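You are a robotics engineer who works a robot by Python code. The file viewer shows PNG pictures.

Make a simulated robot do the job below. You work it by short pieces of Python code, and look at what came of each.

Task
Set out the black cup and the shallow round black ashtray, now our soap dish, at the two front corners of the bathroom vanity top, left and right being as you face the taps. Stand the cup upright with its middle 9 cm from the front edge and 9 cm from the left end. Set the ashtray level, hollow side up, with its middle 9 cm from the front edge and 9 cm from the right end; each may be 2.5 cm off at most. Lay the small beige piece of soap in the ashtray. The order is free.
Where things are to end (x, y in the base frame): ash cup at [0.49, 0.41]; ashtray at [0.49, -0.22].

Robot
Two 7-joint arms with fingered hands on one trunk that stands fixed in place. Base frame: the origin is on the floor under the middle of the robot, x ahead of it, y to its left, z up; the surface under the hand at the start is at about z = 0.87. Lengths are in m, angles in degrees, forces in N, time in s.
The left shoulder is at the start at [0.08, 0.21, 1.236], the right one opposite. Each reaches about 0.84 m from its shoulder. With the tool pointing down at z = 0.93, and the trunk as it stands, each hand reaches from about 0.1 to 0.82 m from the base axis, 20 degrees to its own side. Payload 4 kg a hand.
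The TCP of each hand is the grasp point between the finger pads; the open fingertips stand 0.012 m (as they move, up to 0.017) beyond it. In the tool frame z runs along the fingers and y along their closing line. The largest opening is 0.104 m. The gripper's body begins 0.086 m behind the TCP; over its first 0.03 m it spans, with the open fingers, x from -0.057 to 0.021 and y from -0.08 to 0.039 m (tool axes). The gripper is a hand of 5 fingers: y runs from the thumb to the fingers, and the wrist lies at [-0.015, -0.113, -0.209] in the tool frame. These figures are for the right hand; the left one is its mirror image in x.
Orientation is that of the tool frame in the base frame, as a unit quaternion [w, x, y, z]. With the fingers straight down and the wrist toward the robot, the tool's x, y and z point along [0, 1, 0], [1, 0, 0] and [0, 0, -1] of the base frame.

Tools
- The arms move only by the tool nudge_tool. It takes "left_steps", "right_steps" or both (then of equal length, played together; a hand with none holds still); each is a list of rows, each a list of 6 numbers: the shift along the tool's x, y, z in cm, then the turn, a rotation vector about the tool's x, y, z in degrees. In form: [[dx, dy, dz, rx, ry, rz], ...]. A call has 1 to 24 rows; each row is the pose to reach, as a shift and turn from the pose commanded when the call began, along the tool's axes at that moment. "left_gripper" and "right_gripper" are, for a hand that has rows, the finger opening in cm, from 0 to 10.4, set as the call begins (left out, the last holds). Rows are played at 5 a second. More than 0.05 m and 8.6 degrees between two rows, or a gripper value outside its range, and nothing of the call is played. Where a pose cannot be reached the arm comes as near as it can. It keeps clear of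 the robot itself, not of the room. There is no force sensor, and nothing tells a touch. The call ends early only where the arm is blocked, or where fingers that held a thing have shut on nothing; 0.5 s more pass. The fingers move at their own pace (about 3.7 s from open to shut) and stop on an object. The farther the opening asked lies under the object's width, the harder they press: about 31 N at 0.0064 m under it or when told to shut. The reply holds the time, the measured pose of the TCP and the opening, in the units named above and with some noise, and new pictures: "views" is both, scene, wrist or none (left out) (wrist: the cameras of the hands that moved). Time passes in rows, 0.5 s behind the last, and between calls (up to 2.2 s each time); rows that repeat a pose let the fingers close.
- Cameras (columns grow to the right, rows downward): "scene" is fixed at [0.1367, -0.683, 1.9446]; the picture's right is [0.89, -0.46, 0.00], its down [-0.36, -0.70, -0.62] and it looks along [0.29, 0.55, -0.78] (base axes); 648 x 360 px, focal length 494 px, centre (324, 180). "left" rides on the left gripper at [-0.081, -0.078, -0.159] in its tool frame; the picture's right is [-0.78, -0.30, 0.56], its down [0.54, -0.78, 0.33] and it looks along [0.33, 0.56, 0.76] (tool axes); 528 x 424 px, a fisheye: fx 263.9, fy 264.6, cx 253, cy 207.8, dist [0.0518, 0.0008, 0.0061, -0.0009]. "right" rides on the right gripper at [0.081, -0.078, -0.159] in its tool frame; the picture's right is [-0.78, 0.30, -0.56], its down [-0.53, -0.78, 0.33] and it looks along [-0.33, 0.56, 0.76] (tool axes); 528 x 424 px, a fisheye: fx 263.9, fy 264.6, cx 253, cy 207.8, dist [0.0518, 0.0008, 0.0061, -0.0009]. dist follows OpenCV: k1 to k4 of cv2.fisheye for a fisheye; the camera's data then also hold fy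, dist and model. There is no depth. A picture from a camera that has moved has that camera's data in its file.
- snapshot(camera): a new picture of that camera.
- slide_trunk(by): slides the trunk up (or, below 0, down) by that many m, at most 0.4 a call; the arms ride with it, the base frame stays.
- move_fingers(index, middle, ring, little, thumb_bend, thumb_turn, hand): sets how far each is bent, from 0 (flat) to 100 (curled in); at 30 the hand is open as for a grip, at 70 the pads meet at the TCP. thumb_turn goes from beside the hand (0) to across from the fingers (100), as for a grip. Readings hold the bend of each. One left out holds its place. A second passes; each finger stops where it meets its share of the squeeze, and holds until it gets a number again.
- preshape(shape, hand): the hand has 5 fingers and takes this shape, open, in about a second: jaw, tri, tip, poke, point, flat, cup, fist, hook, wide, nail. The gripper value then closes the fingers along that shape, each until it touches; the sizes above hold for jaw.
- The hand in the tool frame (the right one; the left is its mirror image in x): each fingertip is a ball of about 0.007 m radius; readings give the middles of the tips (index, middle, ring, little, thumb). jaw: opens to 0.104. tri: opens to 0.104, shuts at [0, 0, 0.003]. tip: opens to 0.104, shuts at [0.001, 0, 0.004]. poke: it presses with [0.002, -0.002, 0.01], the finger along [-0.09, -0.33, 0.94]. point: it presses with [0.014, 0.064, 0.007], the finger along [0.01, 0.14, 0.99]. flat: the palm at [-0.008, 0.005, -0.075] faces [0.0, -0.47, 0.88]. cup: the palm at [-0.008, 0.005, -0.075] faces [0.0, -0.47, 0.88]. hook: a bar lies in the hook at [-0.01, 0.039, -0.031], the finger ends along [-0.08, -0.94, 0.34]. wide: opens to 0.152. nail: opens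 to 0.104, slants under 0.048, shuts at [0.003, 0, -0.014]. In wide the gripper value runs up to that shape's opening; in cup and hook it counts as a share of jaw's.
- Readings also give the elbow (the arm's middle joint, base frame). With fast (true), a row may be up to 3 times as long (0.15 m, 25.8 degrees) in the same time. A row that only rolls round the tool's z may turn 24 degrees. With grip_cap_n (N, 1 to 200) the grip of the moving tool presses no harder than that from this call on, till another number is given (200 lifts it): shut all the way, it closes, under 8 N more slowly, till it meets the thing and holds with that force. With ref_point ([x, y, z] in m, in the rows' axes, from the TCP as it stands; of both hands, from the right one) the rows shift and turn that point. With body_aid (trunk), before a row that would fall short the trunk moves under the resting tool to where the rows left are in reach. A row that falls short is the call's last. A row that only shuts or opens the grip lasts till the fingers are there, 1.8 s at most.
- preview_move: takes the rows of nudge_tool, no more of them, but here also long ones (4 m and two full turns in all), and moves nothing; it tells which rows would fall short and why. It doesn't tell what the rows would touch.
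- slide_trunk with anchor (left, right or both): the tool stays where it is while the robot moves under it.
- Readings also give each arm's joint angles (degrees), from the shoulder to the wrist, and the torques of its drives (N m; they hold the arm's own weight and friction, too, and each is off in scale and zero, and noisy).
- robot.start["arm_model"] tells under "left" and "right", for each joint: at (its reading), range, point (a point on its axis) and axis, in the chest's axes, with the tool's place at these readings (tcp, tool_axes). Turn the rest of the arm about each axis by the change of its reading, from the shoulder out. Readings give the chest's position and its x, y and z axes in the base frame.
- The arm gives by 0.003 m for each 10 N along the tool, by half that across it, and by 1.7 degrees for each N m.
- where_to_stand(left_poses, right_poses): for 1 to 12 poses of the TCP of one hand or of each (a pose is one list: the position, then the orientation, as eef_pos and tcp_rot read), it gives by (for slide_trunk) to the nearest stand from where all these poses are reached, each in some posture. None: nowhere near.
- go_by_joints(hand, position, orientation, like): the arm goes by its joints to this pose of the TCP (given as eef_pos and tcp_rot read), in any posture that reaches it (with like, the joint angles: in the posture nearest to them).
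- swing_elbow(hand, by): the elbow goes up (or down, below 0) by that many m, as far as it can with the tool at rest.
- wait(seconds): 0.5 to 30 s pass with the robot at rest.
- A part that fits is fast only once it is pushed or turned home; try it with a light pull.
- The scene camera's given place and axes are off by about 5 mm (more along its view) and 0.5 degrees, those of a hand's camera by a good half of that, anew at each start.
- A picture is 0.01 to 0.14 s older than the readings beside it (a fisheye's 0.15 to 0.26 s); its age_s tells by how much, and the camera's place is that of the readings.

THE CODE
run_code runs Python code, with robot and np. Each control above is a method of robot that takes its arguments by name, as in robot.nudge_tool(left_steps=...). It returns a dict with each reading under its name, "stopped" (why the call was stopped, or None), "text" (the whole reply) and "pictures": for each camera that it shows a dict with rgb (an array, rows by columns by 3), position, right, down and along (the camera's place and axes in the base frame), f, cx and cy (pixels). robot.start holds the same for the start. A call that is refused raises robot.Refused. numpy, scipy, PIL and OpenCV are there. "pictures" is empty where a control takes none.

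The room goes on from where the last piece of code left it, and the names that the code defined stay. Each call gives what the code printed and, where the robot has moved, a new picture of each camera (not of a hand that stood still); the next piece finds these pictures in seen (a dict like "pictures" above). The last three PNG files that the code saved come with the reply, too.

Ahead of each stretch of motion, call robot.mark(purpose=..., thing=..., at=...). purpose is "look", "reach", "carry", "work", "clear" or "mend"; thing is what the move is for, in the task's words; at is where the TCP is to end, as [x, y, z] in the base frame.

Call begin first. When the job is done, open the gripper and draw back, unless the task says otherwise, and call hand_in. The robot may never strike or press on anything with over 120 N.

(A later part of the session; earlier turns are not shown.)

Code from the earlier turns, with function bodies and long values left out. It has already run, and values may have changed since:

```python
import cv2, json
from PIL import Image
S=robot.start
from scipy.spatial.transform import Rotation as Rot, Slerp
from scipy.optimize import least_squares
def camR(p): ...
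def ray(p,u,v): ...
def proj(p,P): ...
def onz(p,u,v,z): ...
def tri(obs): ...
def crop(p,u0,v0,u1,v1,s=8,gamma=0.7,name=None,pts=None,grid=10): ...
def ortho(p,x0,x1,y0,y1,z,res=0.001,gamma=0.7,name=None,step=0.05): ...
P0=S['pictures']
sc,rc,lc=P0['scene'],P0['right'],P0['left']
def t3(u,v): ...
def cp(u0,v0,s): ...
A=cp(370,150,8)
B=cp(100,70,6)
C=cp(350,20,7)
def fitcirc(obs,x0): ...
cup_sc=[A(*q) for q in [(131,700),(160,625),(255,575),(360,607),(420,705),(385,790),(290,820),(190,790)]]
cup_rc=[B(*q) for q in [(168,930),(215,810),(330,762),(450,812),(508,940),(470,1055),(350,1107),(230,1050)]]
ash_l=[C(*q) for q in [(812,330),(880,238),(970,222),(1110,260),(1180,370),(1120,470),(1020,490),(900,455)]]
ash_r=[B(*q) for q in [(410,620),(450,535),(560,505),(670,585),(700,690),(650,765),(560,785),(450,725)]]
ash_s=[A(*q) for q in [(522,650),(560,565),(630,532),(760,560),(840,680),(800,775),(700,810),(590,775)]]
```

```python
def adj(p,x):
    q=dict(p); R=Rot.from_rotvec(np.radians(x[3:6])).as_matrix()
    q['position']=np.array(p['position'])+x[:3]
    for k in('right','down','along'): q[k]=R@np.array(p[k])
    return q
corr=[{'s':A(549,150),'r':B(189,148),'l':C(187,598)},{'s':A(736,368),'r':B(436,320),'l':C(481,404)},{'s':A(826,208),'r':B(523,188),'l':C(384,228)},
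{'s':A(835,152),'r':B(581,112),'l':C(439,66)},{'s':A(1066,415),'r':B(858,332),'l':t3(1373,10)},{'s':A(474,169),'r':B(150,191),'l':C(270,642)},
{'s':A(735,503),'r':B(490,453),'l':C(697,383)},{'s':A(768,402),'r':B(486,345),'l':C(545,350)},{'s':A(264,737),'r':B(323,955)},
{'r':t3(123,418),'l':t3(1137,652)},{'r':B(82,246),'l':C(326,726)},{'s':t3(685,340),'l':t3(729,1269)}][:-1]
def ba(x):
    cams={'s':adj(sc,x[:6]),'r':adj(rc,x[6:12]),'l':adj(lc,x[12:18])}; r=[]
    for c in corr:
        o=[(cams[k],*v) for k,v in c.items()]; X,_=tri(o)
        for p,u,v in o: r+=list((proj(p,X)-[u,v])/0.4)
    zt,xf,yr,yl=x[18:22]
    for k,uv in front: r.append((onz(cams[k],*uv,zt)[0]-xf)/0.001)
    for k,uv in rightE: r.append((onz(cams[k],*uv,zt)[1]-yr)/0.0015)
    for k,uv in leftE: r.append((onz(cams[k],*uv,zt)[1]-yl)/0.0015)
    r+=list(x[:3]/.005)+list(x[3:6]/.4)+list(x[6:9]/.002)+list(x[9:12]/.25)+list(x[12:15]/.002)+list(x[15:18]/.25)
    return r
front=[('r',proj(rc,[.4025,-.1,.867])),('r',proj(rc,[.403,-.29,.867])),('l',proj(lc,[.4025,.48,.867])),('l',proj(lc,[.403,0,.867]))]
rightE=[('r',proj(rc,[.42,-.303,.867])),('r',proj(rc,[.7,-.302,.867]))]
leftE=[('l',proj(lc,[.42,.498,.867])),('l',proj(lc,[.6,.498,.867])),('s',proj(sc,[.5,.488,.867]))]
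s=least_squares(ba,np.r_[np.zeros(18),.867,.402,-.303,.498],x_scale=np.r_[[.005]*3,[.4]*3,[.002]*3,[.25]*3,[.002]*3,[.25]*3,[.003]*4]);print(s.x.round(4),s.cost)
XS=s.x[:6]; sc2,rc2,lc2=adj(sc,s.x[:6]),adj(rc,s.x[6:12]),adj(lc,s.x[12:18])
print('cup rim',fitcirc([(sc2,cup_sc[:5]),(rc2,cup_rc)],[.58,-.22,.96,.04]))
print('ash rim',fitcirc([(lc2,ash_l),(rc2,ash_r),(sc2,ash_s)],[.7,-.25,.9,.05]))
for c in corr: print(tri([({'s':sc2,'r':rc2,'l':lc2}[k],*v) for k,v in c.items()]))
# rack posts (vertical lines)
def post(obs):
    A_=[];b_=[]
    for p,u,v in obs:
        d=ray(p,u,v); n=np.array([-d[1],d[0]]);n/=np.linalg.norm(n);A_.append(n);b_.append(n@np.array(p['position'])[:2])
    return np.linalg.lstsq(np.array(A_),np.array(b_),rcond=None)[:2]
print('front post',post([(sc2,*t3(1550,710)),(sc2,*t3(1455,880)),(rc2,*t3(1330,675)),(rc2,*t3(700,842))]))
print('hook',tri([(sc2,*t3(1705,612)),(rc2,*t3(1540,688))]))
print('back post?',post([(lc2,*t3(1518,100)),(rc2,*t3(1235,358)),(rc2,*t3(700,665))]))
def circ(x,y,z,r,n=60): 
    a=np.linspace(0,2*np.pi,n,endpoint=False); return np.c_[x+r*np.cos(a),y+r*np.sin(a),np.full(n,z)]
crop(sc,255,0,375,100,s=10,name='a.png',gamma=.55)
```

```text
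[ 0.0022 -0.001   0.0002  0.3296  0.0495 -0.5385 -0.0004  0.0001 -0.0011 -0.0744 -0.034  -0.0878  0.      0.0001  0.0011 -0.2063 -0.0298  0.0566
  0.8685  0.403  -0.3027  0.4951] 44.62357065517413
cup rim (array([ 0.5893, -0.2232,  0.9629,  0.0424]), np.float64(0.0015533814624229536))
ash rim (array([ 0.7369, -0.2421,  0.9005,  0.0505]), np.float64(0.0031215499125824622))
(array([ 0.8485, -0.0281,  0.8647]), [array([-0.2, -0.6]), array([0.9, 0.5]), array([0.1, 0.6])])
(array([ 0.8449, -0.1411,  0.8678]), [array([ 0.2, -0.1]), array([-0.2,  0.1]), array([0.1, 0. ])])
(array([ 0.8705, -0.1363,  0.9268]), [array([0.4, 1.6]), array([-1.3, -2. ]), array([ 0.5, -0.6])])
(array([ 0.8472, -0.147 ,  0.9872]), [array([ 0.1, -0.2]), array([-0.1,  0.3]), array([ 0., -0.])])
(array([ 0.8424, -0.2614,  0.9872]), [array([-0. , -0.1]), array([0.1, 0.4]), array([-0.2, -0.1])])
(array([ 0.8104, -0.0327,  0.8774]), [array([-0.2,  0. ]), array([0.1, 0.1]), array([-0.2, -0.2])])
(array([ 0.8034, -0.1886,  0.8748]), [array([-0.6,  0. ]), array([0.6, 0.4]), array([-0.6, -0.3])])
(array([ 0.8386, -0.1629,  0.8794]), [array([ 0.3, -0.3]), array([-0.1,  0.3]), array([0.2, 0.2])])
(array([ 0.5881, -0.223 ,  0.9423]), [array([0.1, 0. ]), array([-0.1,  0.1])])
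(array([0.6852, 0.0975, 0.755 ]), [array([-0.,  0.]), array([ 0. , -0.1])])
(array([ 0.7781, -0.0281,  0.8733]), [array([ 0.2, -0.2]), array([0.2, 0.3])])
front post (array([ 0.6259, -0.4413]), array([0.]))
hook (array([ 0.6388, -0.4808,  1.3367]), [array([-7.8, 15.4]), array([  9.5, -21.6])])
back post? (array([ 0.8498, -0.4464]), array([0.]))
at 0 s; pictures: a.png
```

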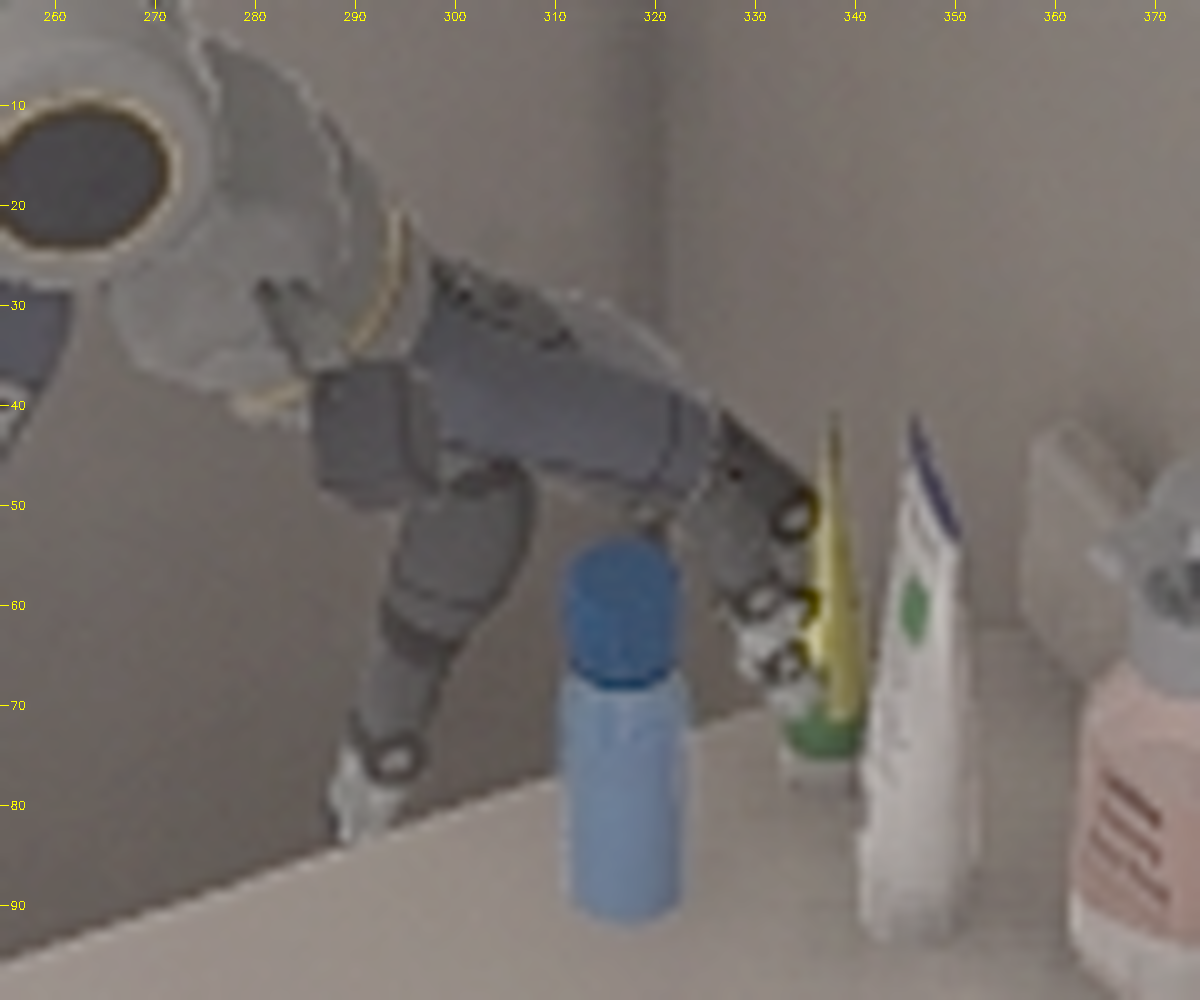

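```python
print('door frame foot',onz(sc2,*t3(700,606),0),onz(sc2,*t3(742,590),0))
d=ray(sc2,*t3(965,100)); print('wall corner',sc2['position']+d*(0.905-sc2['position'][0])/d[0])
d=ray(sc2,*t3(1478,124)); print('cab corner',[sc2['position']+d*(x-sc2['position'][0])/d[0] for x in(.78,.8)])
d=ray(sc2,*t3(1424,174)); print('mirror corner',[sc2['position']+d*(x-sc2['position'][0])/d[0] for x in(.7,.74,.78)])
d=ray(sc2,*t3(1570,85)); print('cab back',[sc2['position']+d*(x-sc2['position'][0])/d[0] for x in(.905,)])
AM=S['arm_model']
def fk(h,q,chest=np.array(S['chest position']),cax=np.array(S['chest axes'])):
    m=AM[h]; R=np.eye(3); t=np.zeros(3); pts=[]
    for i in range(7):
        p=np.array(m['point'][i]); a=np.array(m['axis'][i]); a=a/np.linalg.norm(a)
        pts.append(R@p+t)
        Ri=Rot.from_rotvec(a*np.radians(q[i]-m['at'][i])).as_matrix()
        t=R@(p-Ri@p)+t; R=R@Ri
    Cx=cax.T
    return chest+Cx@(R@np.array(m['tcp'])+t), Cx@R@np.array(m['tool_axes']).T, chest+np.array(pts)@Cx.T
for h in('left','right'): print(fk(h,S[h+'_joint angles']))
def q2R(q): return Rot.from_quat([q[1],q[2],q[3],q[0]]).as_matrix()
def R2q(R): q=Rot.from_matrix(R).as_quat(); return [float(q[3]),float(q[0]),float(q[1]),float(q[2])]
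RD=np.array([[0,1,0],[1,0,0],[0,0,-1.]]).T
def ori(yaw=0,tilt=0,roll=0):
    # yaw about base z; tilt: fingers swing toward tool +y; roll: fingers swing toward tool +x
    return Rot.from_euler('z',yaw,degrees=True).as_matrix()@RD@Rot.from_euler('x',-tilt,degrees=True).as_matrix()@Rot.from_euler('y',roll,degrees=True).as_matrix()
def ik(h,P,R,q0,dz=0,w=0.0002):
    rg=np.array(AM[h]['range']); ch=np.array(S['chest position'])+[0,0,dz]; q0=np.clip(q0,rg[:,0]+.01,rg[:,1]-.01)
    def f(q):
        p,r,_=fk(h,q,ch); return np.r_[(p-P)*10,Rot.from_matrix(r@R.T).as_rotvec()*2,(q-q0)*w]
    s=least_squares(f,q0,bounds=(rg[:,0],rg[:,1])); return s.x,np.linalg.norm(s.fun[:3])/10,np.degrees(np.linalg.norm(s.fun[3:6])/2),fk(h,s.x,ch)[2]
qL=np.array(S['left_joint angles']);qR=np.array(S['right_joint angles'])
for yaw in(0,-20,-40,-60):
    r=ik('left',np.array([.589,-.223,.95]),ori(yaw),qL);print('cup',yaw,r[0].round(),round(r[1],4),round(r[2],1),r[3][3],r[3][5])
for yaw in(-20,0,25):
    r=ik('left',np.array([.492,.407,.95]),ori(yaw),qL);print('cupT',yaw,r[0].round(),round(r[1],4),round(r[2],1),r[3][3],r[3][5])
for yaw in(-20,0,25):
    r=ik('right',np.array([.737,-.241,.885]),ori(yaw),qR);print('ash',yaw,r[0].round(),round(r[1],4),round(r[2],1),r[3][3],r[3][5])
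    r=ik('right',np.array([.492,-.215,.885]),ori(yaw),qR);print('ashT',yaw,r[0].round(),round(r[1],4),round(r[2],1),r[3][3],r[3][5])
for dz in (0,-.1):
  for o in[(0,10,25),(0,15,25),(0,20,25),(0,25,0),(20,10,30),(90,0,45),(-90,0,-45)]:
    r=ik('right',np.array([.81,-.032,.875]),ori(*o),qR,dz);print('soap',dz,o,r[0].round(),round(r[1],4),round(r[2],1),r[3][3],r[3][5])
```

```text
door frame foot [0.4061 0.788  0.    ] [ 0.4788  0.7862 -0.    ]
wall corner [0.905  0.7997 0.7889]
cab corner [array([ 0.78  , -0.1389,  1.3854]), array([ 0.8   , -0.1219,  1.3679])]
mirror corner [array([ 0.7   , -0.1796,  1.4035]), array([ 0.74  , -0.1436,  1.3649]), array([ 0.78  , -0.1076,  1.3263])]
cab back [array([ 0.905 , -0.0989,  1.3496])]
(array([0.5615, 0.2014, 1.1493]), array([[ 0.0011,  1.    ,  0.0024],
       [ 1.    , -0.0011,  0.0007],
       [ 0.0007,  0.0024, -1.    ]]), array([[0.0797, 0.21  , 1.3051],
       [0.0797, 0.21  , 1.2351],
       [0.1577, 0.2346, 1.1976],
       [0.3302, 0.2968, 1.0933],
       [0.3558, 0.2675, 1.1833],
       [0.4476, 0.2164, 1.3582],
       [0.4898, 0.2164, 1.3024]]))
(array([ 0.5211, -0.2741,  1.1698]), array([[-0.0005,  1.    ,  0.0017],
       [ 1.    ,  0.0005, -0.0001],
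       [-0.0001,  0.0017, -1.    ]]), array([[ 0.0797, -0.21  ,  1.3051],
       [ 0.0797, -0.21  ,  1.2351],
       [ 0.1476, -0.2602,  1.2042],
       [ 0.2957, -0.3817,  1.1155],
       [ 0.3202, -0.3449,  1.203 ],
       [ 0.4072, -0.2891,  1.3789],
       [ 0.4494, -0.2892,  1.323 ]]))
cup 0 [-40.  73. -37.  23.   5. -70.  58.] 0.0 0.0 [0.3049 0.0384 1.1339] [ 0.4755 -0.208   1.1592]
cup -20 [-33.  68. -34.  34.  11. -65.  35.] 0.0 0.0 [0.313  0.0694 1.1078] [ 0.4875 -0.1701  1.1592]
cup -40 [-30.  67. -30.  35.  23. -61.   8.] 0.0 0.0 [0.3177 0.0839 1.1015] [ 0.5117 -0.1386  1.1592]
cup -60 [-30.  70. -23.  27.  35. -60. -23.] 0.0 0.0 [0.3224 0.0797 1.1145] [ 0.5452 -0.1172  1.1592]
cupT -20 [ 47.  36. -12.  87.  37. -97. -43.] 0.0 0.0 [0.1856 0.3308 0.981 ] [0.3905 0.4599 1.1592]
cupT 0 [ 45.  31. -13.  95.  25. -92. -23.] 0.0 0.0 [0.1737 0.3121 0.9684] [0.3786 0.422  1.1592]
cupT 25 [ 41.  28. -16. 101.   7. -90.   3.] 0.0 0.0 [0.1698 0.2958 0.9614] [0.3829 0.3726 1.1592]
ash -20 [ 12.  63. -43.  33.  17. -57.  36.] 0.0 0.0 [ 0.3313 -0.2788  1.0854] [ 0.6252 -0.2162  1.0942]
ashT -20 [ 38.  17. -49. 105.  -7. -85.  32.] 0.0 0.0 [ 0.1315 -0.2688  0.9448] [ 0.3802 -0.1902  1.0942]
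ash 0 [ 15.  62. -38.  33.  30. -52.   6.] 0.0 0.0 [ 0.3251 -0.2901  1.0808] [ 0.6235 -0.256   1.0942]
ashT 0 [ 41.  16. -44. 106.   8. -80.   6.] 0.0 0.0 [ 0.1214 -0.2651  0.9424] [ 0.3785 -0.23    1.0943]
ash 25 [ 14.  68. -27.  19.  47. -54. -39.] 0.0 0.0 [ 0.3406 -0.2833  1.1047] [ 0.6404 -0.3025  1.0943]
ashT 25 [ 46.  20. -42. 101.  30. -81. -22.] 0.0 0.0 [ 0.1326 -0.2848  0.9487] [ 0.3955 -0.2765  1.0943]
soap 0 (0, 10, 25) [ -8.  70. -19.   2.  52. -21. -10.] 0.0183 3.1 [ 0.3528 -0.1796  1.113 ] [ 0.6393 -0.1308  1.0361]
soap 0 (0, 15, 25) [ -8.  68. -14.   2.  57. -17. -20.] 0.0131 1.9 [ 0.3497 -0.1781  1.1066] [ 0.6349 -0.1313  1.0239]
soap 0 (0, 20, 25) [ -8.  67.  -7.   2.  65. -14. -37.] 0.0087 1.1 [ 0.3458 -0.1753  1.0993] [ 0.6296 -0.132   1.0102]
soap 0 (0, 25, 0) [-16.  68. -64.   2.   0. -17.  71.] 0.0042 0.4 [ 0.3497 -0.1526  1.1158] [ 0.6142 -0.0493  1.0171]
soap 0 (20, 10, 30) [ -4.  70.  -6.   2.  65. -34. -43.] 0.0419 9.6 [ 0.3534 -0.1951  1.1115] [ 0.6434 -0.1735  1.0353]
soap 0 (90, 0, 45) [ -3.  76. -15.   2.  58. -69. -71.] 0.1373 45.2 [ 0.3662 -0.2     1.1443] [ 0.6627 -0.1761  1.101 ]
soap 0 (-90, 0, -45) [-18.  79. -51.   2.  24. -81.  94.] 0.1455 48.3 [ 0.3617 -0.1321  1.1656] [ 0.6361 -0.0154  1.1276]
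soap -0.1 (0, 10, 25) [ -7.  80. -22.   2.  48. -33.  -1.] 0.0004 0.1 [ 0.3701 -0.1819  1.0623] [ 0.6657 -0.1339  1.0357]
soap -0.1 (0, 15, 25) [ -4.  72. -25.  16.  45. -31.   4.] 0.0001 0.0 [ 0.3591 -0.1981  1.0247] [ 0.6529 -0.134   1.0227]
soap -0.1 (0, 20, 25) [ -2.  67. -27.  23.  43. -28.   5.] 0.0 0.0 [ 0.3492 -0.2074  1.0016] [ 0.6406 -0.134   1.0085]
soap -0.1 (0, 25, 0) [ -7.  69. -48.  26.   2. -36.  49.] 0.0 0.0 [ 0.355  -0.1914  1.0155] [ 0.6187 -0.047   1.0167]
soap -0.1 (20, 10, 30) [ -3.  78. -10.   2.  61. -43. -33.] 0.0248 6.6 [ 0.3695 -0.2001  1.0555] [ 0.668  -0.1812  1.025 ]
soap -0.1 (90, 0, 45) [ -2.  83. -14.   2.  59. -76. -66.] 0.1282 43.4 [ 0.3754 -0.2036  1.0809] [ 0.6754 -0.1845  1.0755]
soap -0.1 (-90, 0, -45) [-19.  87. -51.   2.  23. -89.  90.] 0.1387 47.2 [ 0.3672 -0.1272  1.1048] [ 0.6426 -0.0067  1.1059]
at 0 s; pictures: none, as the robot has not moved
```

```python
print('pad',tri([(sc2,*t3(1620,690)),(rc2,*t3(1540,688))]),'bar',tri([(sc2,*t3(1550,652)),(rc2,*t3(1392,618))]))
from scipy.interpolate import PchipInterpolator, CubicSpline
last=S
def pose(h,r=None):
    r=r or last; return np.array(r[h+'_eef_pos'],float),q2R(r[h+'_tcp_rot'])
def ease(n,a=0.3):
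    t=np.linspace(0,1,400); v=np.minimum(1,np.minimum(t/a,(1-t)/a)); v=np.sin(v*np.pi/2); s=np.cumsum(v); s=(s-s[0])/(s[-1]-s[0])
    return np.interp(np.arange(1,n+1)/n,t,s)
def path(h,wps,n,start=None,a=0.3):
    w=[start or pose(h)]+[(np.array(p,float),R) for p,R in wps]
    P=np.array([x[0] for x in w]); Rs=Rot.from_matrix([x[1] for x in w])
    d=np.linalg.norm(np.diff(P,axis=0),axis=1); an=(Rs[:-1].inv()*Rs[1:]).magnitude()
    u=np.r_[0,np.cumsum(np.maximum(np.maximum(d,an*0.33),1e-5))]; u/=u[-1]
    s=np.clip(ease(n,a),0,1); pp=PchipInterpolator(u,P)(s)
    rv=(Rs[0].inv()*Rs).as_rotvec(); rr=(Rs[0]*Rot.from_rotvec(PchipInterpolator(u,rv)(s))).as_matrix()
    return list(zip(pp,rr))
def rows(h,pl):
    p0,R0=pose(h)
    out=[[float(v) for v in np.r_[R0.T@(p-p0)*100,np.degrees(Rot.from_matrix(R0.T@R).as_rotvec())]] for p,R in pl]
    return out
def chk(rw):
    a=np.vstack([np.zeros(6),rw]); d=np.diff(a,axis=0); return np.linalg.norm(d[:,:3],axis=1).max().round(2),np.linalg.norm(d[:,3:],axis=1).max().round(2)
def show(r,hs=('left','right')):
    print('stopped',r['stopped'],'t',r['clock'],'chest',r['chest position'])
    for h in hs:
        print(h,r[h+'_eef_pos'],r[h+'_tcp_rot'],'w',r[h+'_grip_width'],r[h+'_shape'],r[h+'_bend'],'\n  q',r[h+'_joint angles'],'\n  tq',r[h+'_joint torques'],'elbow',r[h+'_elbow'],'\n  tips',r[h+'_fingertips'])
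def go(L=None,R=None,views='both',**kw):
    global last
    a={}
    if L: a['left_steps']=rows('left',L)
    if R: a['right_steps']=rows('right',R)
    if views: a['views']=views
    last=robot.nudge_tool(**a,**kw); show(last,[h for h,x in(('left',L),('right',R)) if x]); return last
CUP=np.array([.589,-.223])
L1=path('left',[([.585,-.10,1.075],ori(-24)),([*CUP,1.005],ori(-32))],16)
R1=path('right',[([.45,-.45,1.06],ori(-10))],10); R1+= [R1[-1]]*6
print(chk(rows('left',L1)),chk(rows('right',R1)))
print(robot.preview_move(left_steps=rows('left',L1),right_steps=rows('right',R1))['text'])
```

```text
pad (array([ 0.6129, -0.4745,  1.3193]), [array([ 0.3, -0.4]), array([-0.3,  0.7])]) bar (array([ 0.6259, -0.4255,  1.2807]), [array([ 0.2, -0.3]), array([-0.3,  0.6])])
(np.float64(3.64), np.float64(2.94)) (np.float64(2.82), np.float64(1.28))
every row is in reach
left fingertips at the last pose, as now bent (base frame): [[0.633, -0.259, 1.003], [0.643, -0.245, 1.002], [0.653, -0.231, 1.006], [0.658, -0.217, 1.025], [0.537, -0.192, 1.004]]
right fingertips at the last pose, as now bent (base frame): [[0.507, -0.455, 1.057], [0.505, -0.472, 1.056], [0.502, -0.488, 1.06], [0.497, -0.503, 1.079], [0.391, -0.44, 1.058]]
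at 0 s; pictures: scene
```

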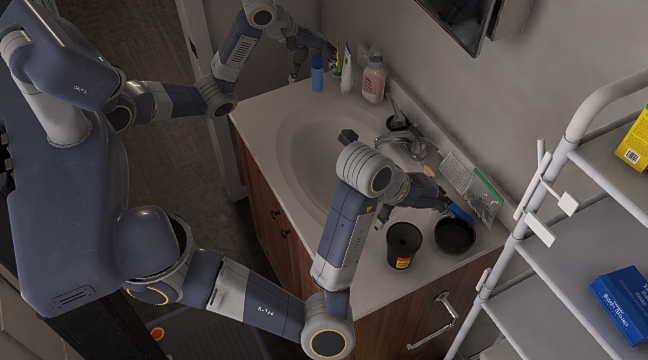

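```python
robot.mark(purpose='reach',thing='black cup',at=[.589,-.223,.948])
last=robot.preshape(shape='tri',hand='left')
r=go(L=L1,R=R1,left_gripper=10.4)
```

```text
stopped None t 5.2 chest [0.0038, -0.0022, 1.2357]
left [0.5873, -0.2247, 1.0041] [0.003, 0.874, 0.486, 0.002] w 0.1021 tri [31.0, 30.0, 95.0, 96.0, 30.0, 97.0] 
  q [-29.4, 70.8, -34.7, 40.7, 20.9, -69.5, 20.7] 
  tq [1.58, 17.97, 2.27, 4.44, -0.18, 0.8, -0.23] elbow [0.3304, 0.0851, 1.122] 
  tips [[-0.0077, 0.058, 0.0034], [0.0093, 0.0593, 0.0038], [0.0247, -0.0069, -0.0547], [0.0363, -0.0079, -0.0614], [0.0001, -0.06, 0.0019]]
right [0.4475, -0.4524, 1.0578] [0.001, 0.765, 0.644, -0.002] w 0.1037 jaw [30.0, 30.0, 30.0, 30.0, 30.0, 97.0] 
  q [76.7, 55.5, -44.9, 102.3, 50.0, -96.8, 4.0] 
  tq [0.69, 12.95, 5.5, 3.18, -0.04, 0.53, 0.03] elbow [0.1232, -0.4441, 1.0585] 
  tips [[0.0059, 0.0581, 0.0033], [-0.0115, 0.0588, 0.0039], [-0.0285, 0.0589, -0.0003], [-0.0428, 0.0568, -0.0188], [0.0005, -0.0586, 0.0021]]
at 5 s; pictures: scene, right, left
```

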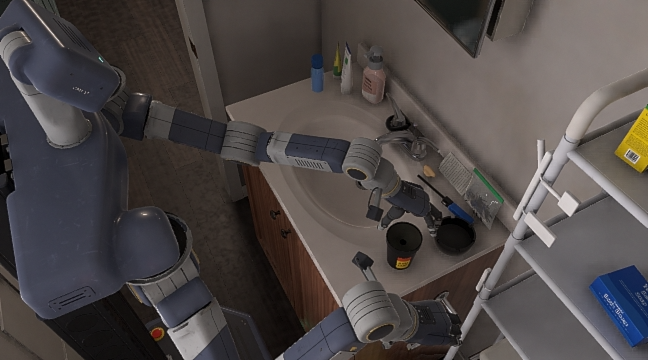

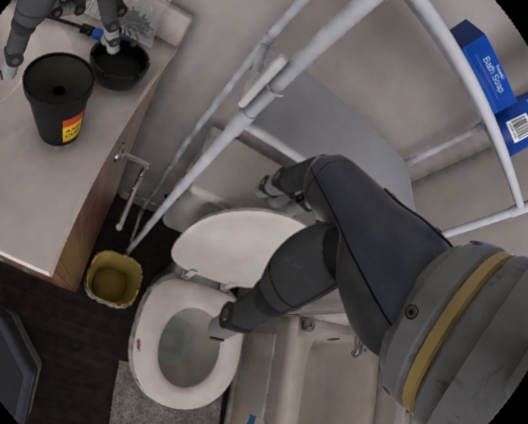

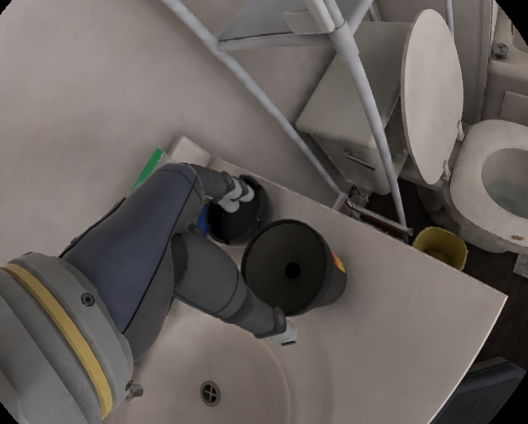

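```python
P1=dict(seen)
pts=np.vstack([circ(.589,-.223,.963,.042),circ(.589,-.223,.867,.029),circ(.737,-.241,.90,.0505)])
crop(P1['left'],195,160,365,350,s=6,name='a.png',pts=pts,gamma=.55)
crop(P1['right'],0,0,170,160,s=7,name='b.png',pts=pts,gamma=.55)
crop(adj(P1['scene'],XS),350,130,510,280,s=7,name='c.png',pts=pts,gamma=.55)
```

```text
at 5 s; pictures: a.png, b.png, c.png
```

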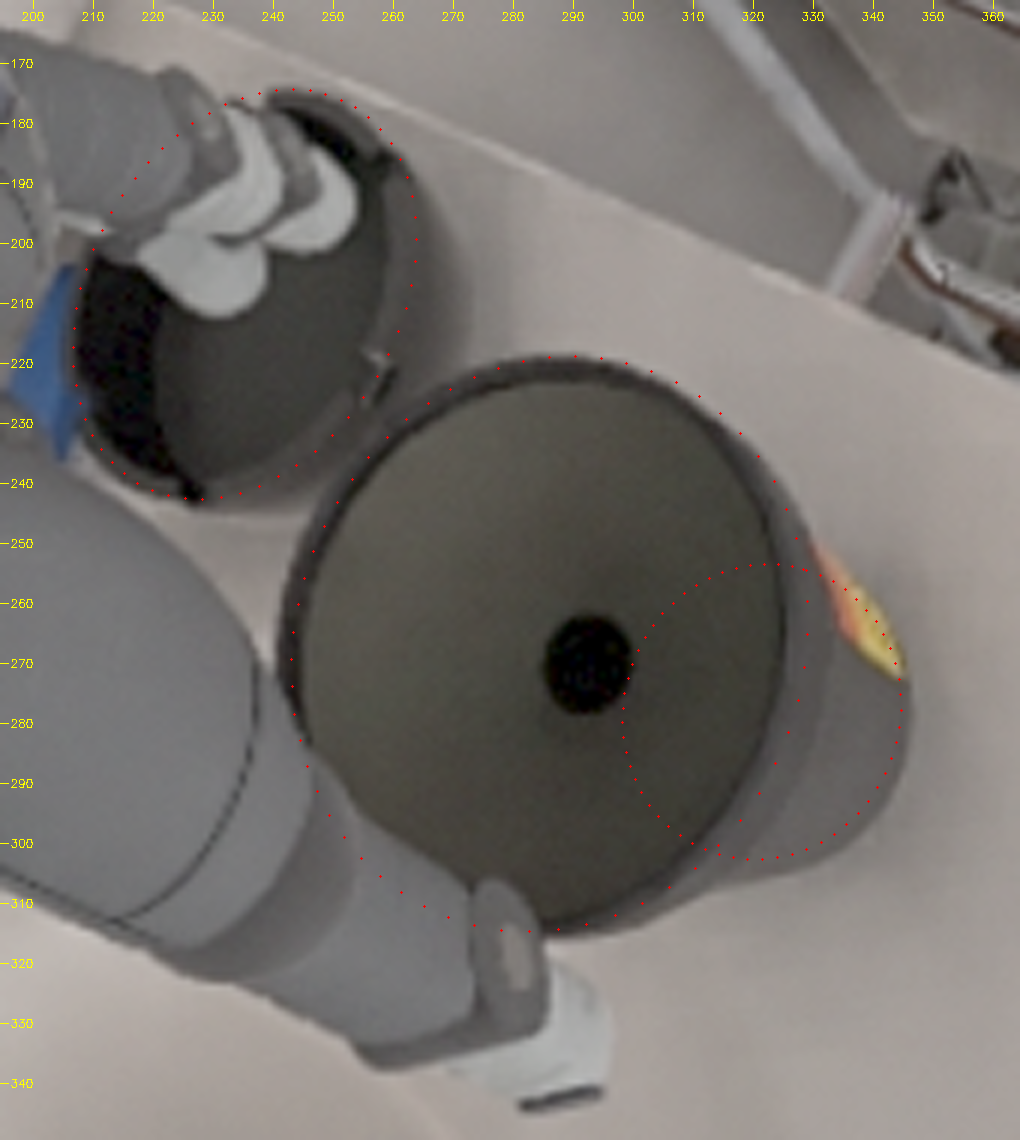

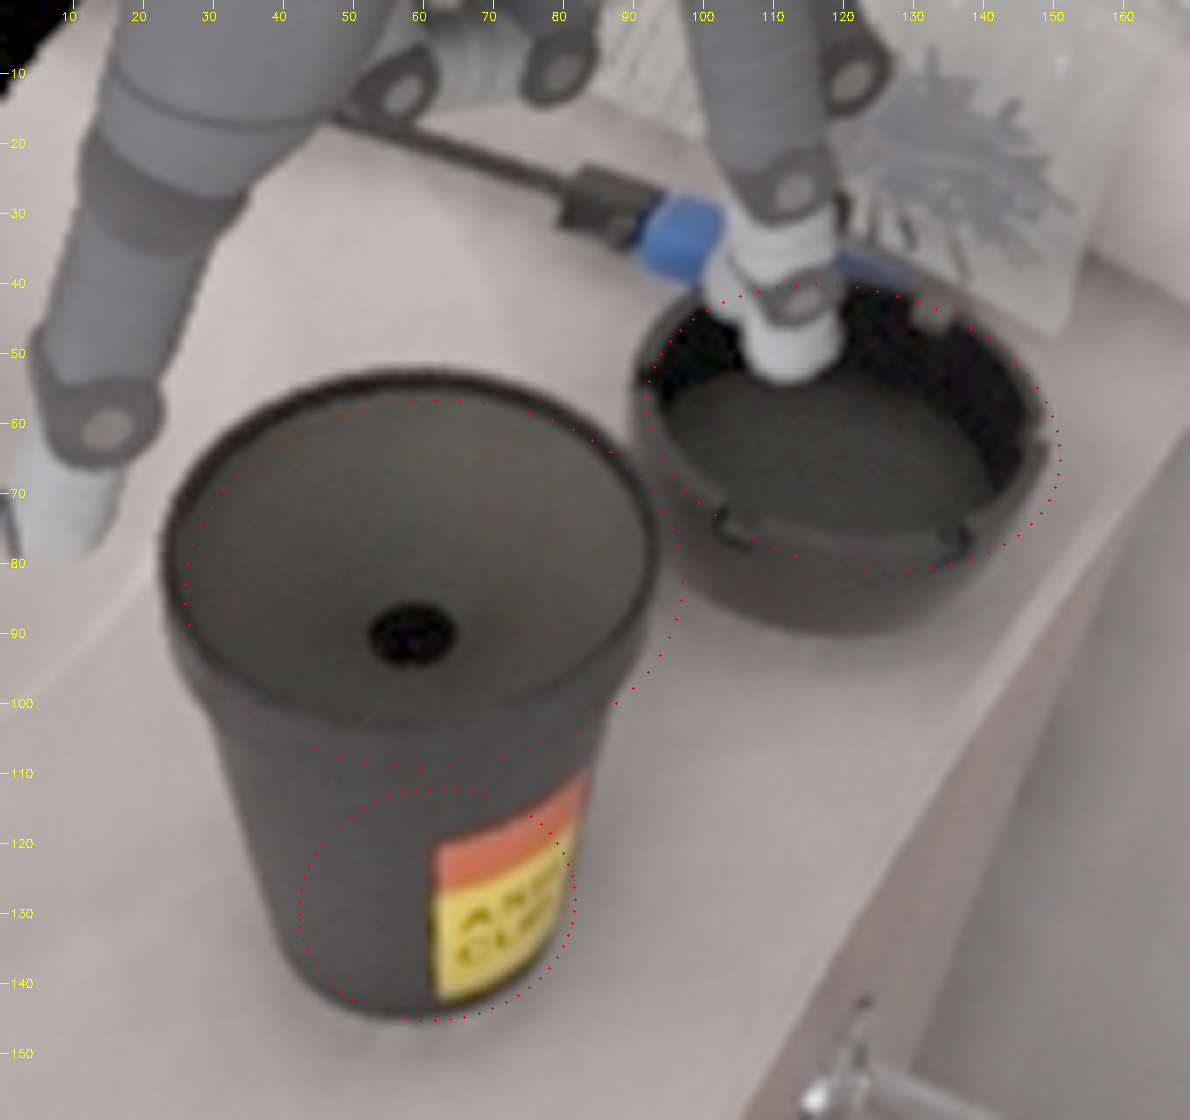

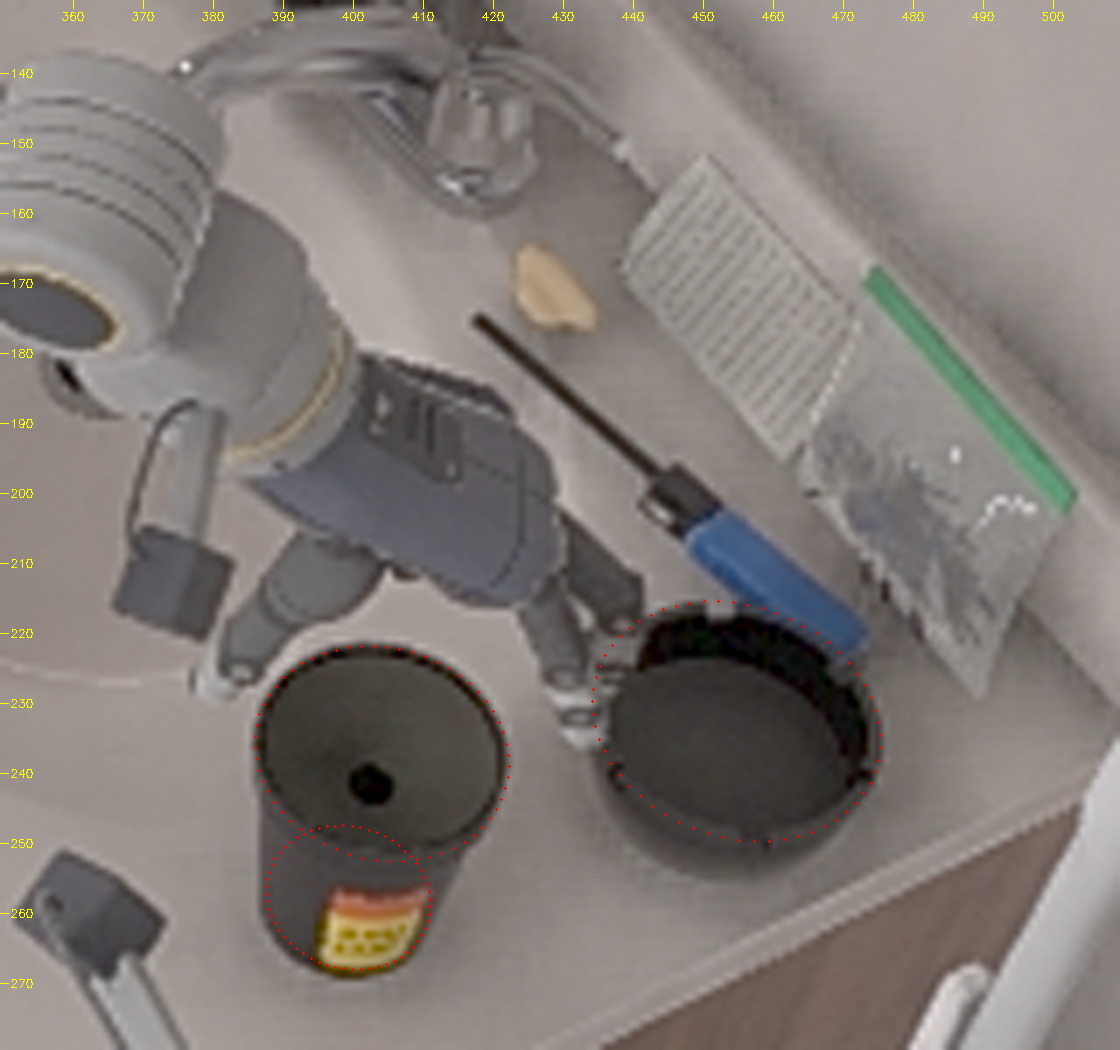

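```python
A1=cp(195,160,6);B1=cp(0,0,7)
cl=[A1(*q) for q in [(277,650),(305,535),(400,415),(560,353),(700,395),(775,490),(797,640),(750,800),(650,900),(560,932)]]
cr=[B1(*q) for q in [(160,560),(230,435),(410,367),(590,425),(658,550),(590,670),(420,730),(230,685)]]
print(fitcirc([(P1['left'],cl),(P1['right'],cr)],[.58,-.22,.96,.04]))
print(fitcirc([(P1['left'],cl),(P1['right'],cr),(rc,cup_rc)],[.58,-.22,.96,.04]))
print(fitcirc([(P1['left'],cl),(rc,cup_rc)],[.58,-.22,.96,.04]))
for z in(.96,.965,.97):
    Q=np.array([onz(P1['left'],*q,z) for q in cl]); s=least_squares(lambda x:np.hypot(Q[:,0]-x[0],Q[:,1]-x[1])-x[2],[.59,-.22,.04]); print(z,s.x)
print('hole',tri([(P1['left'],*A1(588,665)),(P1['right'],*B1(413,635)),(rc,*B(323,955)),(sc2,*A(264,737))]))
def tips(h,r=None):
    r=r or last;p,R=pose(h,r); return p+np.array(r[h+'_fingertips'])@R.T
print(proj(P1['right'],tips('left')),proj(P1['left'],tips('left')),proj(sc2,tips('left')))
for h in('left','right'): print(fk(h,last[h+'_joint angles'],np.array(last['chest position']),np.array(last['chest axes']))[0],last[h+'_eef_pos'])
print(last['chest axes'])
```

```text
(array([ 0.5823, -0.2235,  0.9769,  0.04  ]), np.float64(0.0011871842452232592))
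(array([ 0.585 , -0.2221,  0.9734,  0.041 ]), np.float64(0.0016305816082599692))
(array([ 0.589 , -0.2224,  0.9656,  0.0424]), np.float64(0.0008050010513354008))
0.96 [ 0.5922 -0.2216  0.0436]
0.965 [ 0.5894 -0.2223  0.0425]
0.97 [ 0.5866 -0.2231  0.0414]
hole (array([ 0.5868, -0.2221,  0.9463]), [array([-0.2, -0.1]), array([1.7, 1.2]), array([-0.2,  0.3]), array([-0.4, -0.9])])
[[113.5198  49.7733]
 [107.903   40.925 ]
 [ 51.6017  -1.5478]
 [ 47.2133 -13.554 ]
 [  8.4884  74.9914]] [[247.19   192.2981]
 [232.0945 202.1828]
 [181.8651 266.7473]
 [161.8987 274.2498]
 [288.8211 334.6063]] [[431.9247 233.0383]
 [431.9823 226.8424]
 [405.4937 204.7696]
 [405.2261 198.7214]
 [379.3813 226.9734]]
[ 0.5852 -0.2237  1.0067] [0.5873, -0.2247, 1.0041]
[ 0.4451 -0.4518  1.0604] [0.4475, -0.4524, 1.0578]
[[1.0, 0.0, -0.0026], [0.0, 1.0, 0.0019], [0.0026, -0.0019, 1.0]]
at 5 s; pictures: none, as the robot has not moved
```

```python
Gc=np.array([.5878,-.2228,.950])
r=go(L=path('left',[(Gc,ori(-32))],5),views=None)
r=go(L=[pose('left')],left_gripper=7.0,grip_cap_n=15)
```

```text
stopped None t 6.6 chest [0.0037, -0.0021, 1.2357]
left [0.5871, -0.2195, 0.9489] [-0.003, 0.874, 0.486, -0.001] w 0.1021 tri [31.0, 30.0, 95.0, 96.0, 30.0, 97.0] 
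  q [-29.4, 66.1, -35.1, 38.6, 19.7, -63.9, 20.8] 
  tq [1.39, 17.9, 1.94, 4.25, -0.17, 0.94, -0.26] elbow [0.3193, 0.0878, 1.1021] 
  tips [[-0.0077, 0.058, 0.0034], [0.0093, 0.0593, 0.0038], [0.0247, -0.0069, -0.0547], [0.0363, -0.0079, -0.0614], [0.0001, -0.06, 0.0019]]
stopped None t 7.9 chest [0.0038, -0.0022, 1.2357]
left [0.5872, -0.2196, 0.9491] [-0.003, 0.874, 0.486, -0.001] w 0.069 tri [42.0, 44.0, 98.0, 99.0, 44.0, 99.0] 
  q [-29.4, 66.1, -35.1, 38.6, 19.7, -63.9, 20.8] 
  tq [1.25, 18.38, 2.12, 4.81, -0.14, 0.98, -0.26] elbow [0.3195, 0.0917, 1.0992] 
  tips [[-0.0093, 0.0436, 0.0041], [0.0089, 0.0403, 0.004], [0.0245, -0.0067, -0.0599], [0.0361, -0.0066, -0.0662], [-0.0001, -0.0418, 0.0026]]
at 8 s; pictures: scene, left
```

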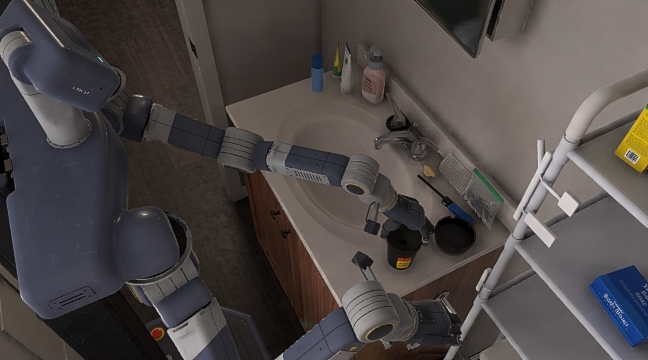

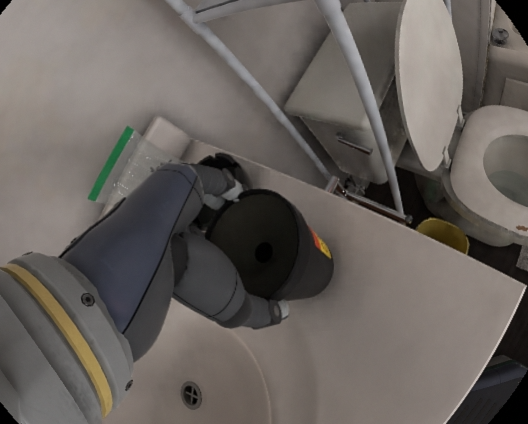

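```python
r=go(L=[pose('left')],left_gripper=0,grip_cap_n=15)
P2=dict(r['pictures']); P2['right']=robot.snapshot(camera='right')['pictures']['right']
pts=np.vstack([circ(.5878,-.2228,.968,.042),circ(.5878,-.2228,.867,.029)])
crop(P2['left'],185,150,355,340,s=6,name='a.png',pts=pts,gamma=.55)
crop(P2['right'],0,0,170,160,s=7,name='b.png',pts=pts,gamma=.55)
```

```text
stopped None t 8.6 chest [0.0038, -0.0022, 1.2357]
left [0.5872, -0.2196, 0.9491] [-0.003, 0.874, 0.486, -0.001] w 0.067 tri [43.0, 45.0, 100.0, 100.0, 44.0, 99.0] 
  q [-29.4, 66.1, -35.1, 38.7, 19.6, -63.9, 20.8] 
  tq [1.21, 18.54, 2.05, 4.63, -0.13, 0.9, -0.27] elbow [0.3195, 0.0917, 1.0992] 
  tips [[-0.0094, 0.0419, 0.003], [0.0084, 0.0402, 0.0043], [0.0244, -0.0058, -0.0638], [0.0371, -0.0062, -0.0693], [-0.0001, -0.0418, 0.0026]]
at 9 s; pictures: scene, a.png, b.png
```

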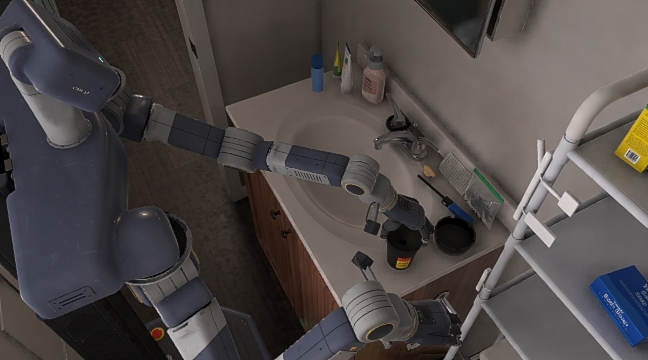

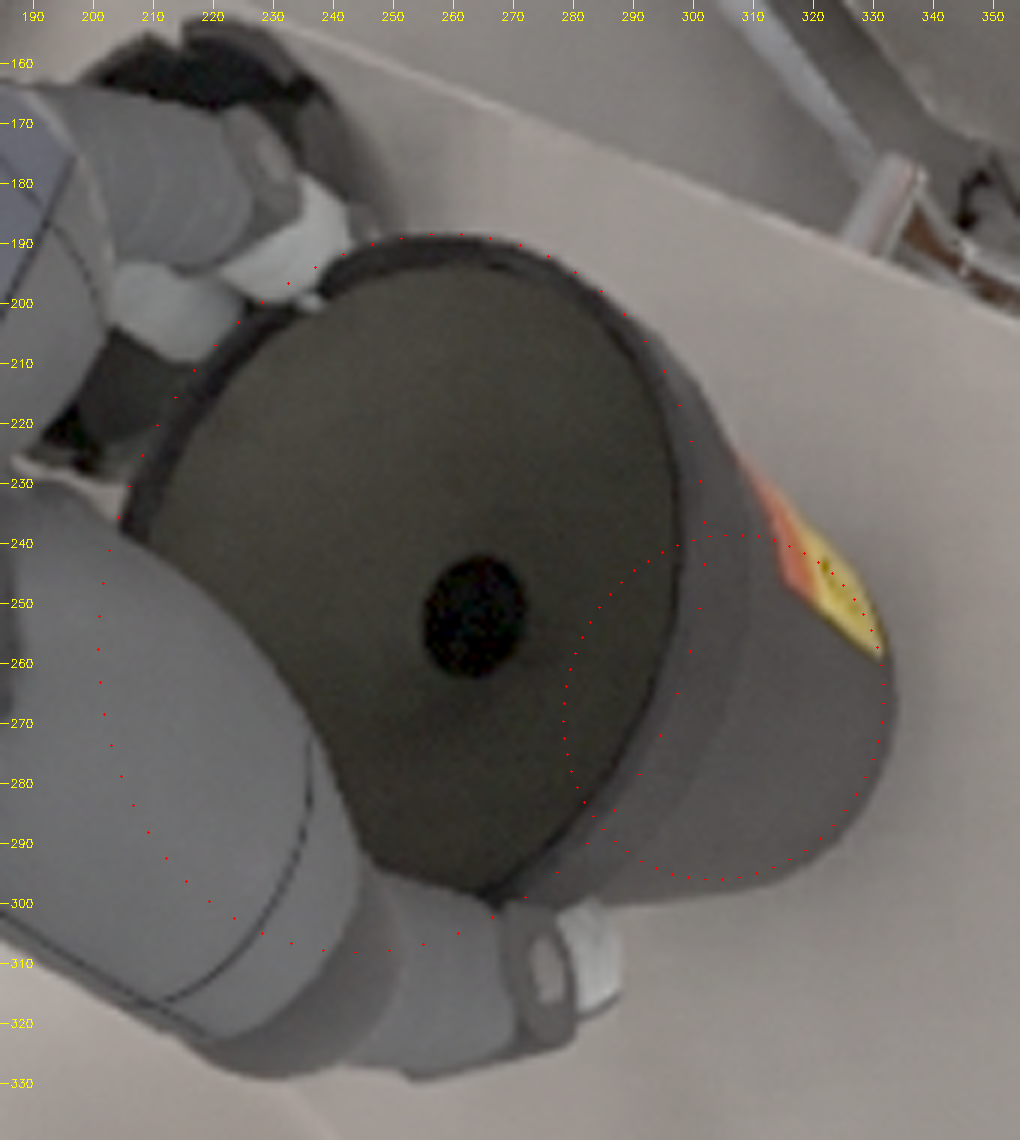

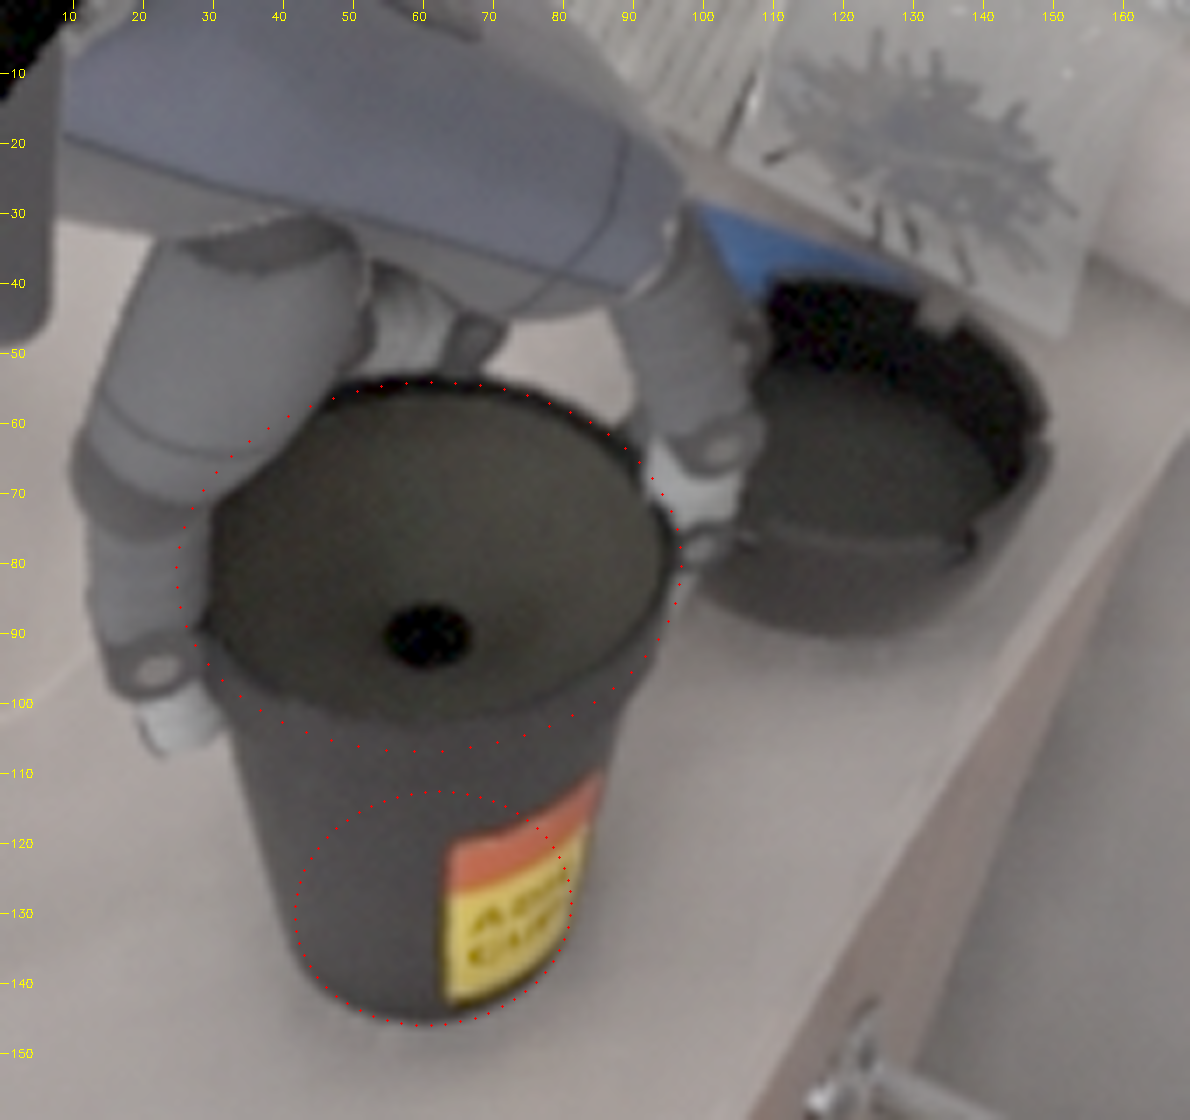

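```python
pL,RL=pose('left')
CT=np.array([.490,.409])
L2=path('left',[([pL[0]-.002,pL[1]+.008,.988],ori(-32)),([.565,-.08,1.01],ori(-26)),([.505,.31,1.005],ori(-5)),([*CT,.965],ori(0))],24,a=.28)
ASH=np.array([.737,-.2405]); Ra=ori(-12)
hov=np.r_[ASH+Ra[:2,0]*0.005+[-.012,0],.955]
R2=[pose('right')]*7+path('right',[([.47,-.335,1.05],ori(-11)),([.57,-.255,1.02],Ra),(hov,Ra)],17)
print(chk(rows('left',L2)),chk(rows('right',R2)))
pv=robot.preview_move(left_steps=rows('left',L2),right_steps=rows('right',R2))['text'];print(pv)
if pv.startswith('every row'):
    robot.mark(purpose='carry',thing='black cup',at=[.49,.409,.949])
    last=robot.preshape(shape='wide',hand='right'); show(last,['right'])
    r=go(L=L2,R=R2,right_gripper=12.2)
```

```text
(np.float64(4.17), np.float64(2.04)) (np.float64(3.5), np.float64(0.32))
every row is in reach
left fingertips at the last pose, as now bent (base frame): [[0.535, 0.399, 0.962], [0.533, 0.417, 0.962], [0.488, 0.433, 1.03], [0.488, 0.445, 1.035], [0.451, 0.408, 0.963]]
right fingertips at the last pose, as now bent (base frame): [[0.786, -0.241, 0.956], [0.783, -0.258, 0.955], [0.78, -0.274, 0.959], [0.775, -0.289, 0.978], [0.67, -0.222, 0.956]]
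stopped None t 9.5 chest [0.0038, -0.0022, 1.2357]
right [0.4475, -0.4525, 1.0579] [0.001, 0.765, 0.644, -0.002] w 0.1478 wide [14.0, 17.0, 15.0, 2.0, 0.0, 100.0] 
  q [76.7, 55.5, -44.9, 102.3, 50.0, -96.8, 4.0] 
  tq [0.41, 12.2, 5.18, 3.01, -0.08, 0.66, 0.02] elbow [0.1232, -0.4441, 1.0585] 
  tips [[0.0064, 0.0819, -0.0132], [-0.0107, 0.0808, -0.0112], [-0.0286, 0.0799, -0.0141], [-0.0445, 0.0751, -0.0352], [-0.0011, -0.0833, -0.0137]]
stopped None t 15.6 chest [0.0036, 0.0002, 1.2349]
left [0.4948, 0.4072, 0.966] [0.002, 0.71, 0.704, -0.002] w 0.0656 tri [43.0, 45.0, 100.0, 100.0, 46.0, 99.0] 
  q [47.6, 33.5, -15.8, 96.3, 27.6, -94.2, -21.6] 
  tq [0.84, 11.07, 1.5, 4.06, 0.58, 0.96, -0.3] elbow [0.1762, 0.3229, 0.9747] 
  tips [[-0.0094, 0.0419, 0.003], [0.0084, 0.0402, 0.0043], [0.0255, -0.0041, -0.065], [0.037, -0.005, -0.0715], [-0.0001, -0.0418, 0.0026]]
right [0.7275, -0.2362, 0.9571] [-0.001, 0.776, 0.63, 0.003] w 0.1202 wide [26.0, 25.0, 24.0, 18.0, 2.0, 98.0] 
  q [21.1, 68.1, -54.5, 47.1, 31.7, -65.1, 30.6] 
  tq [-0.3, 18.82, 4.99, 4.58, -0.23, 0.61, -0.03] elbow [0.331, -0.3228, 1.115] 
  tips [[0.006, 0.0682, -0.0021], [-0.0109, 0.0679, -0.0005], [-0.0288, 0.0688, -0.0048], [-0.0443, 0.0664, -0.0251], [-0.0005, -0.0689, -0.0025]]
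at 16 s; pictures: scene, right, left
```

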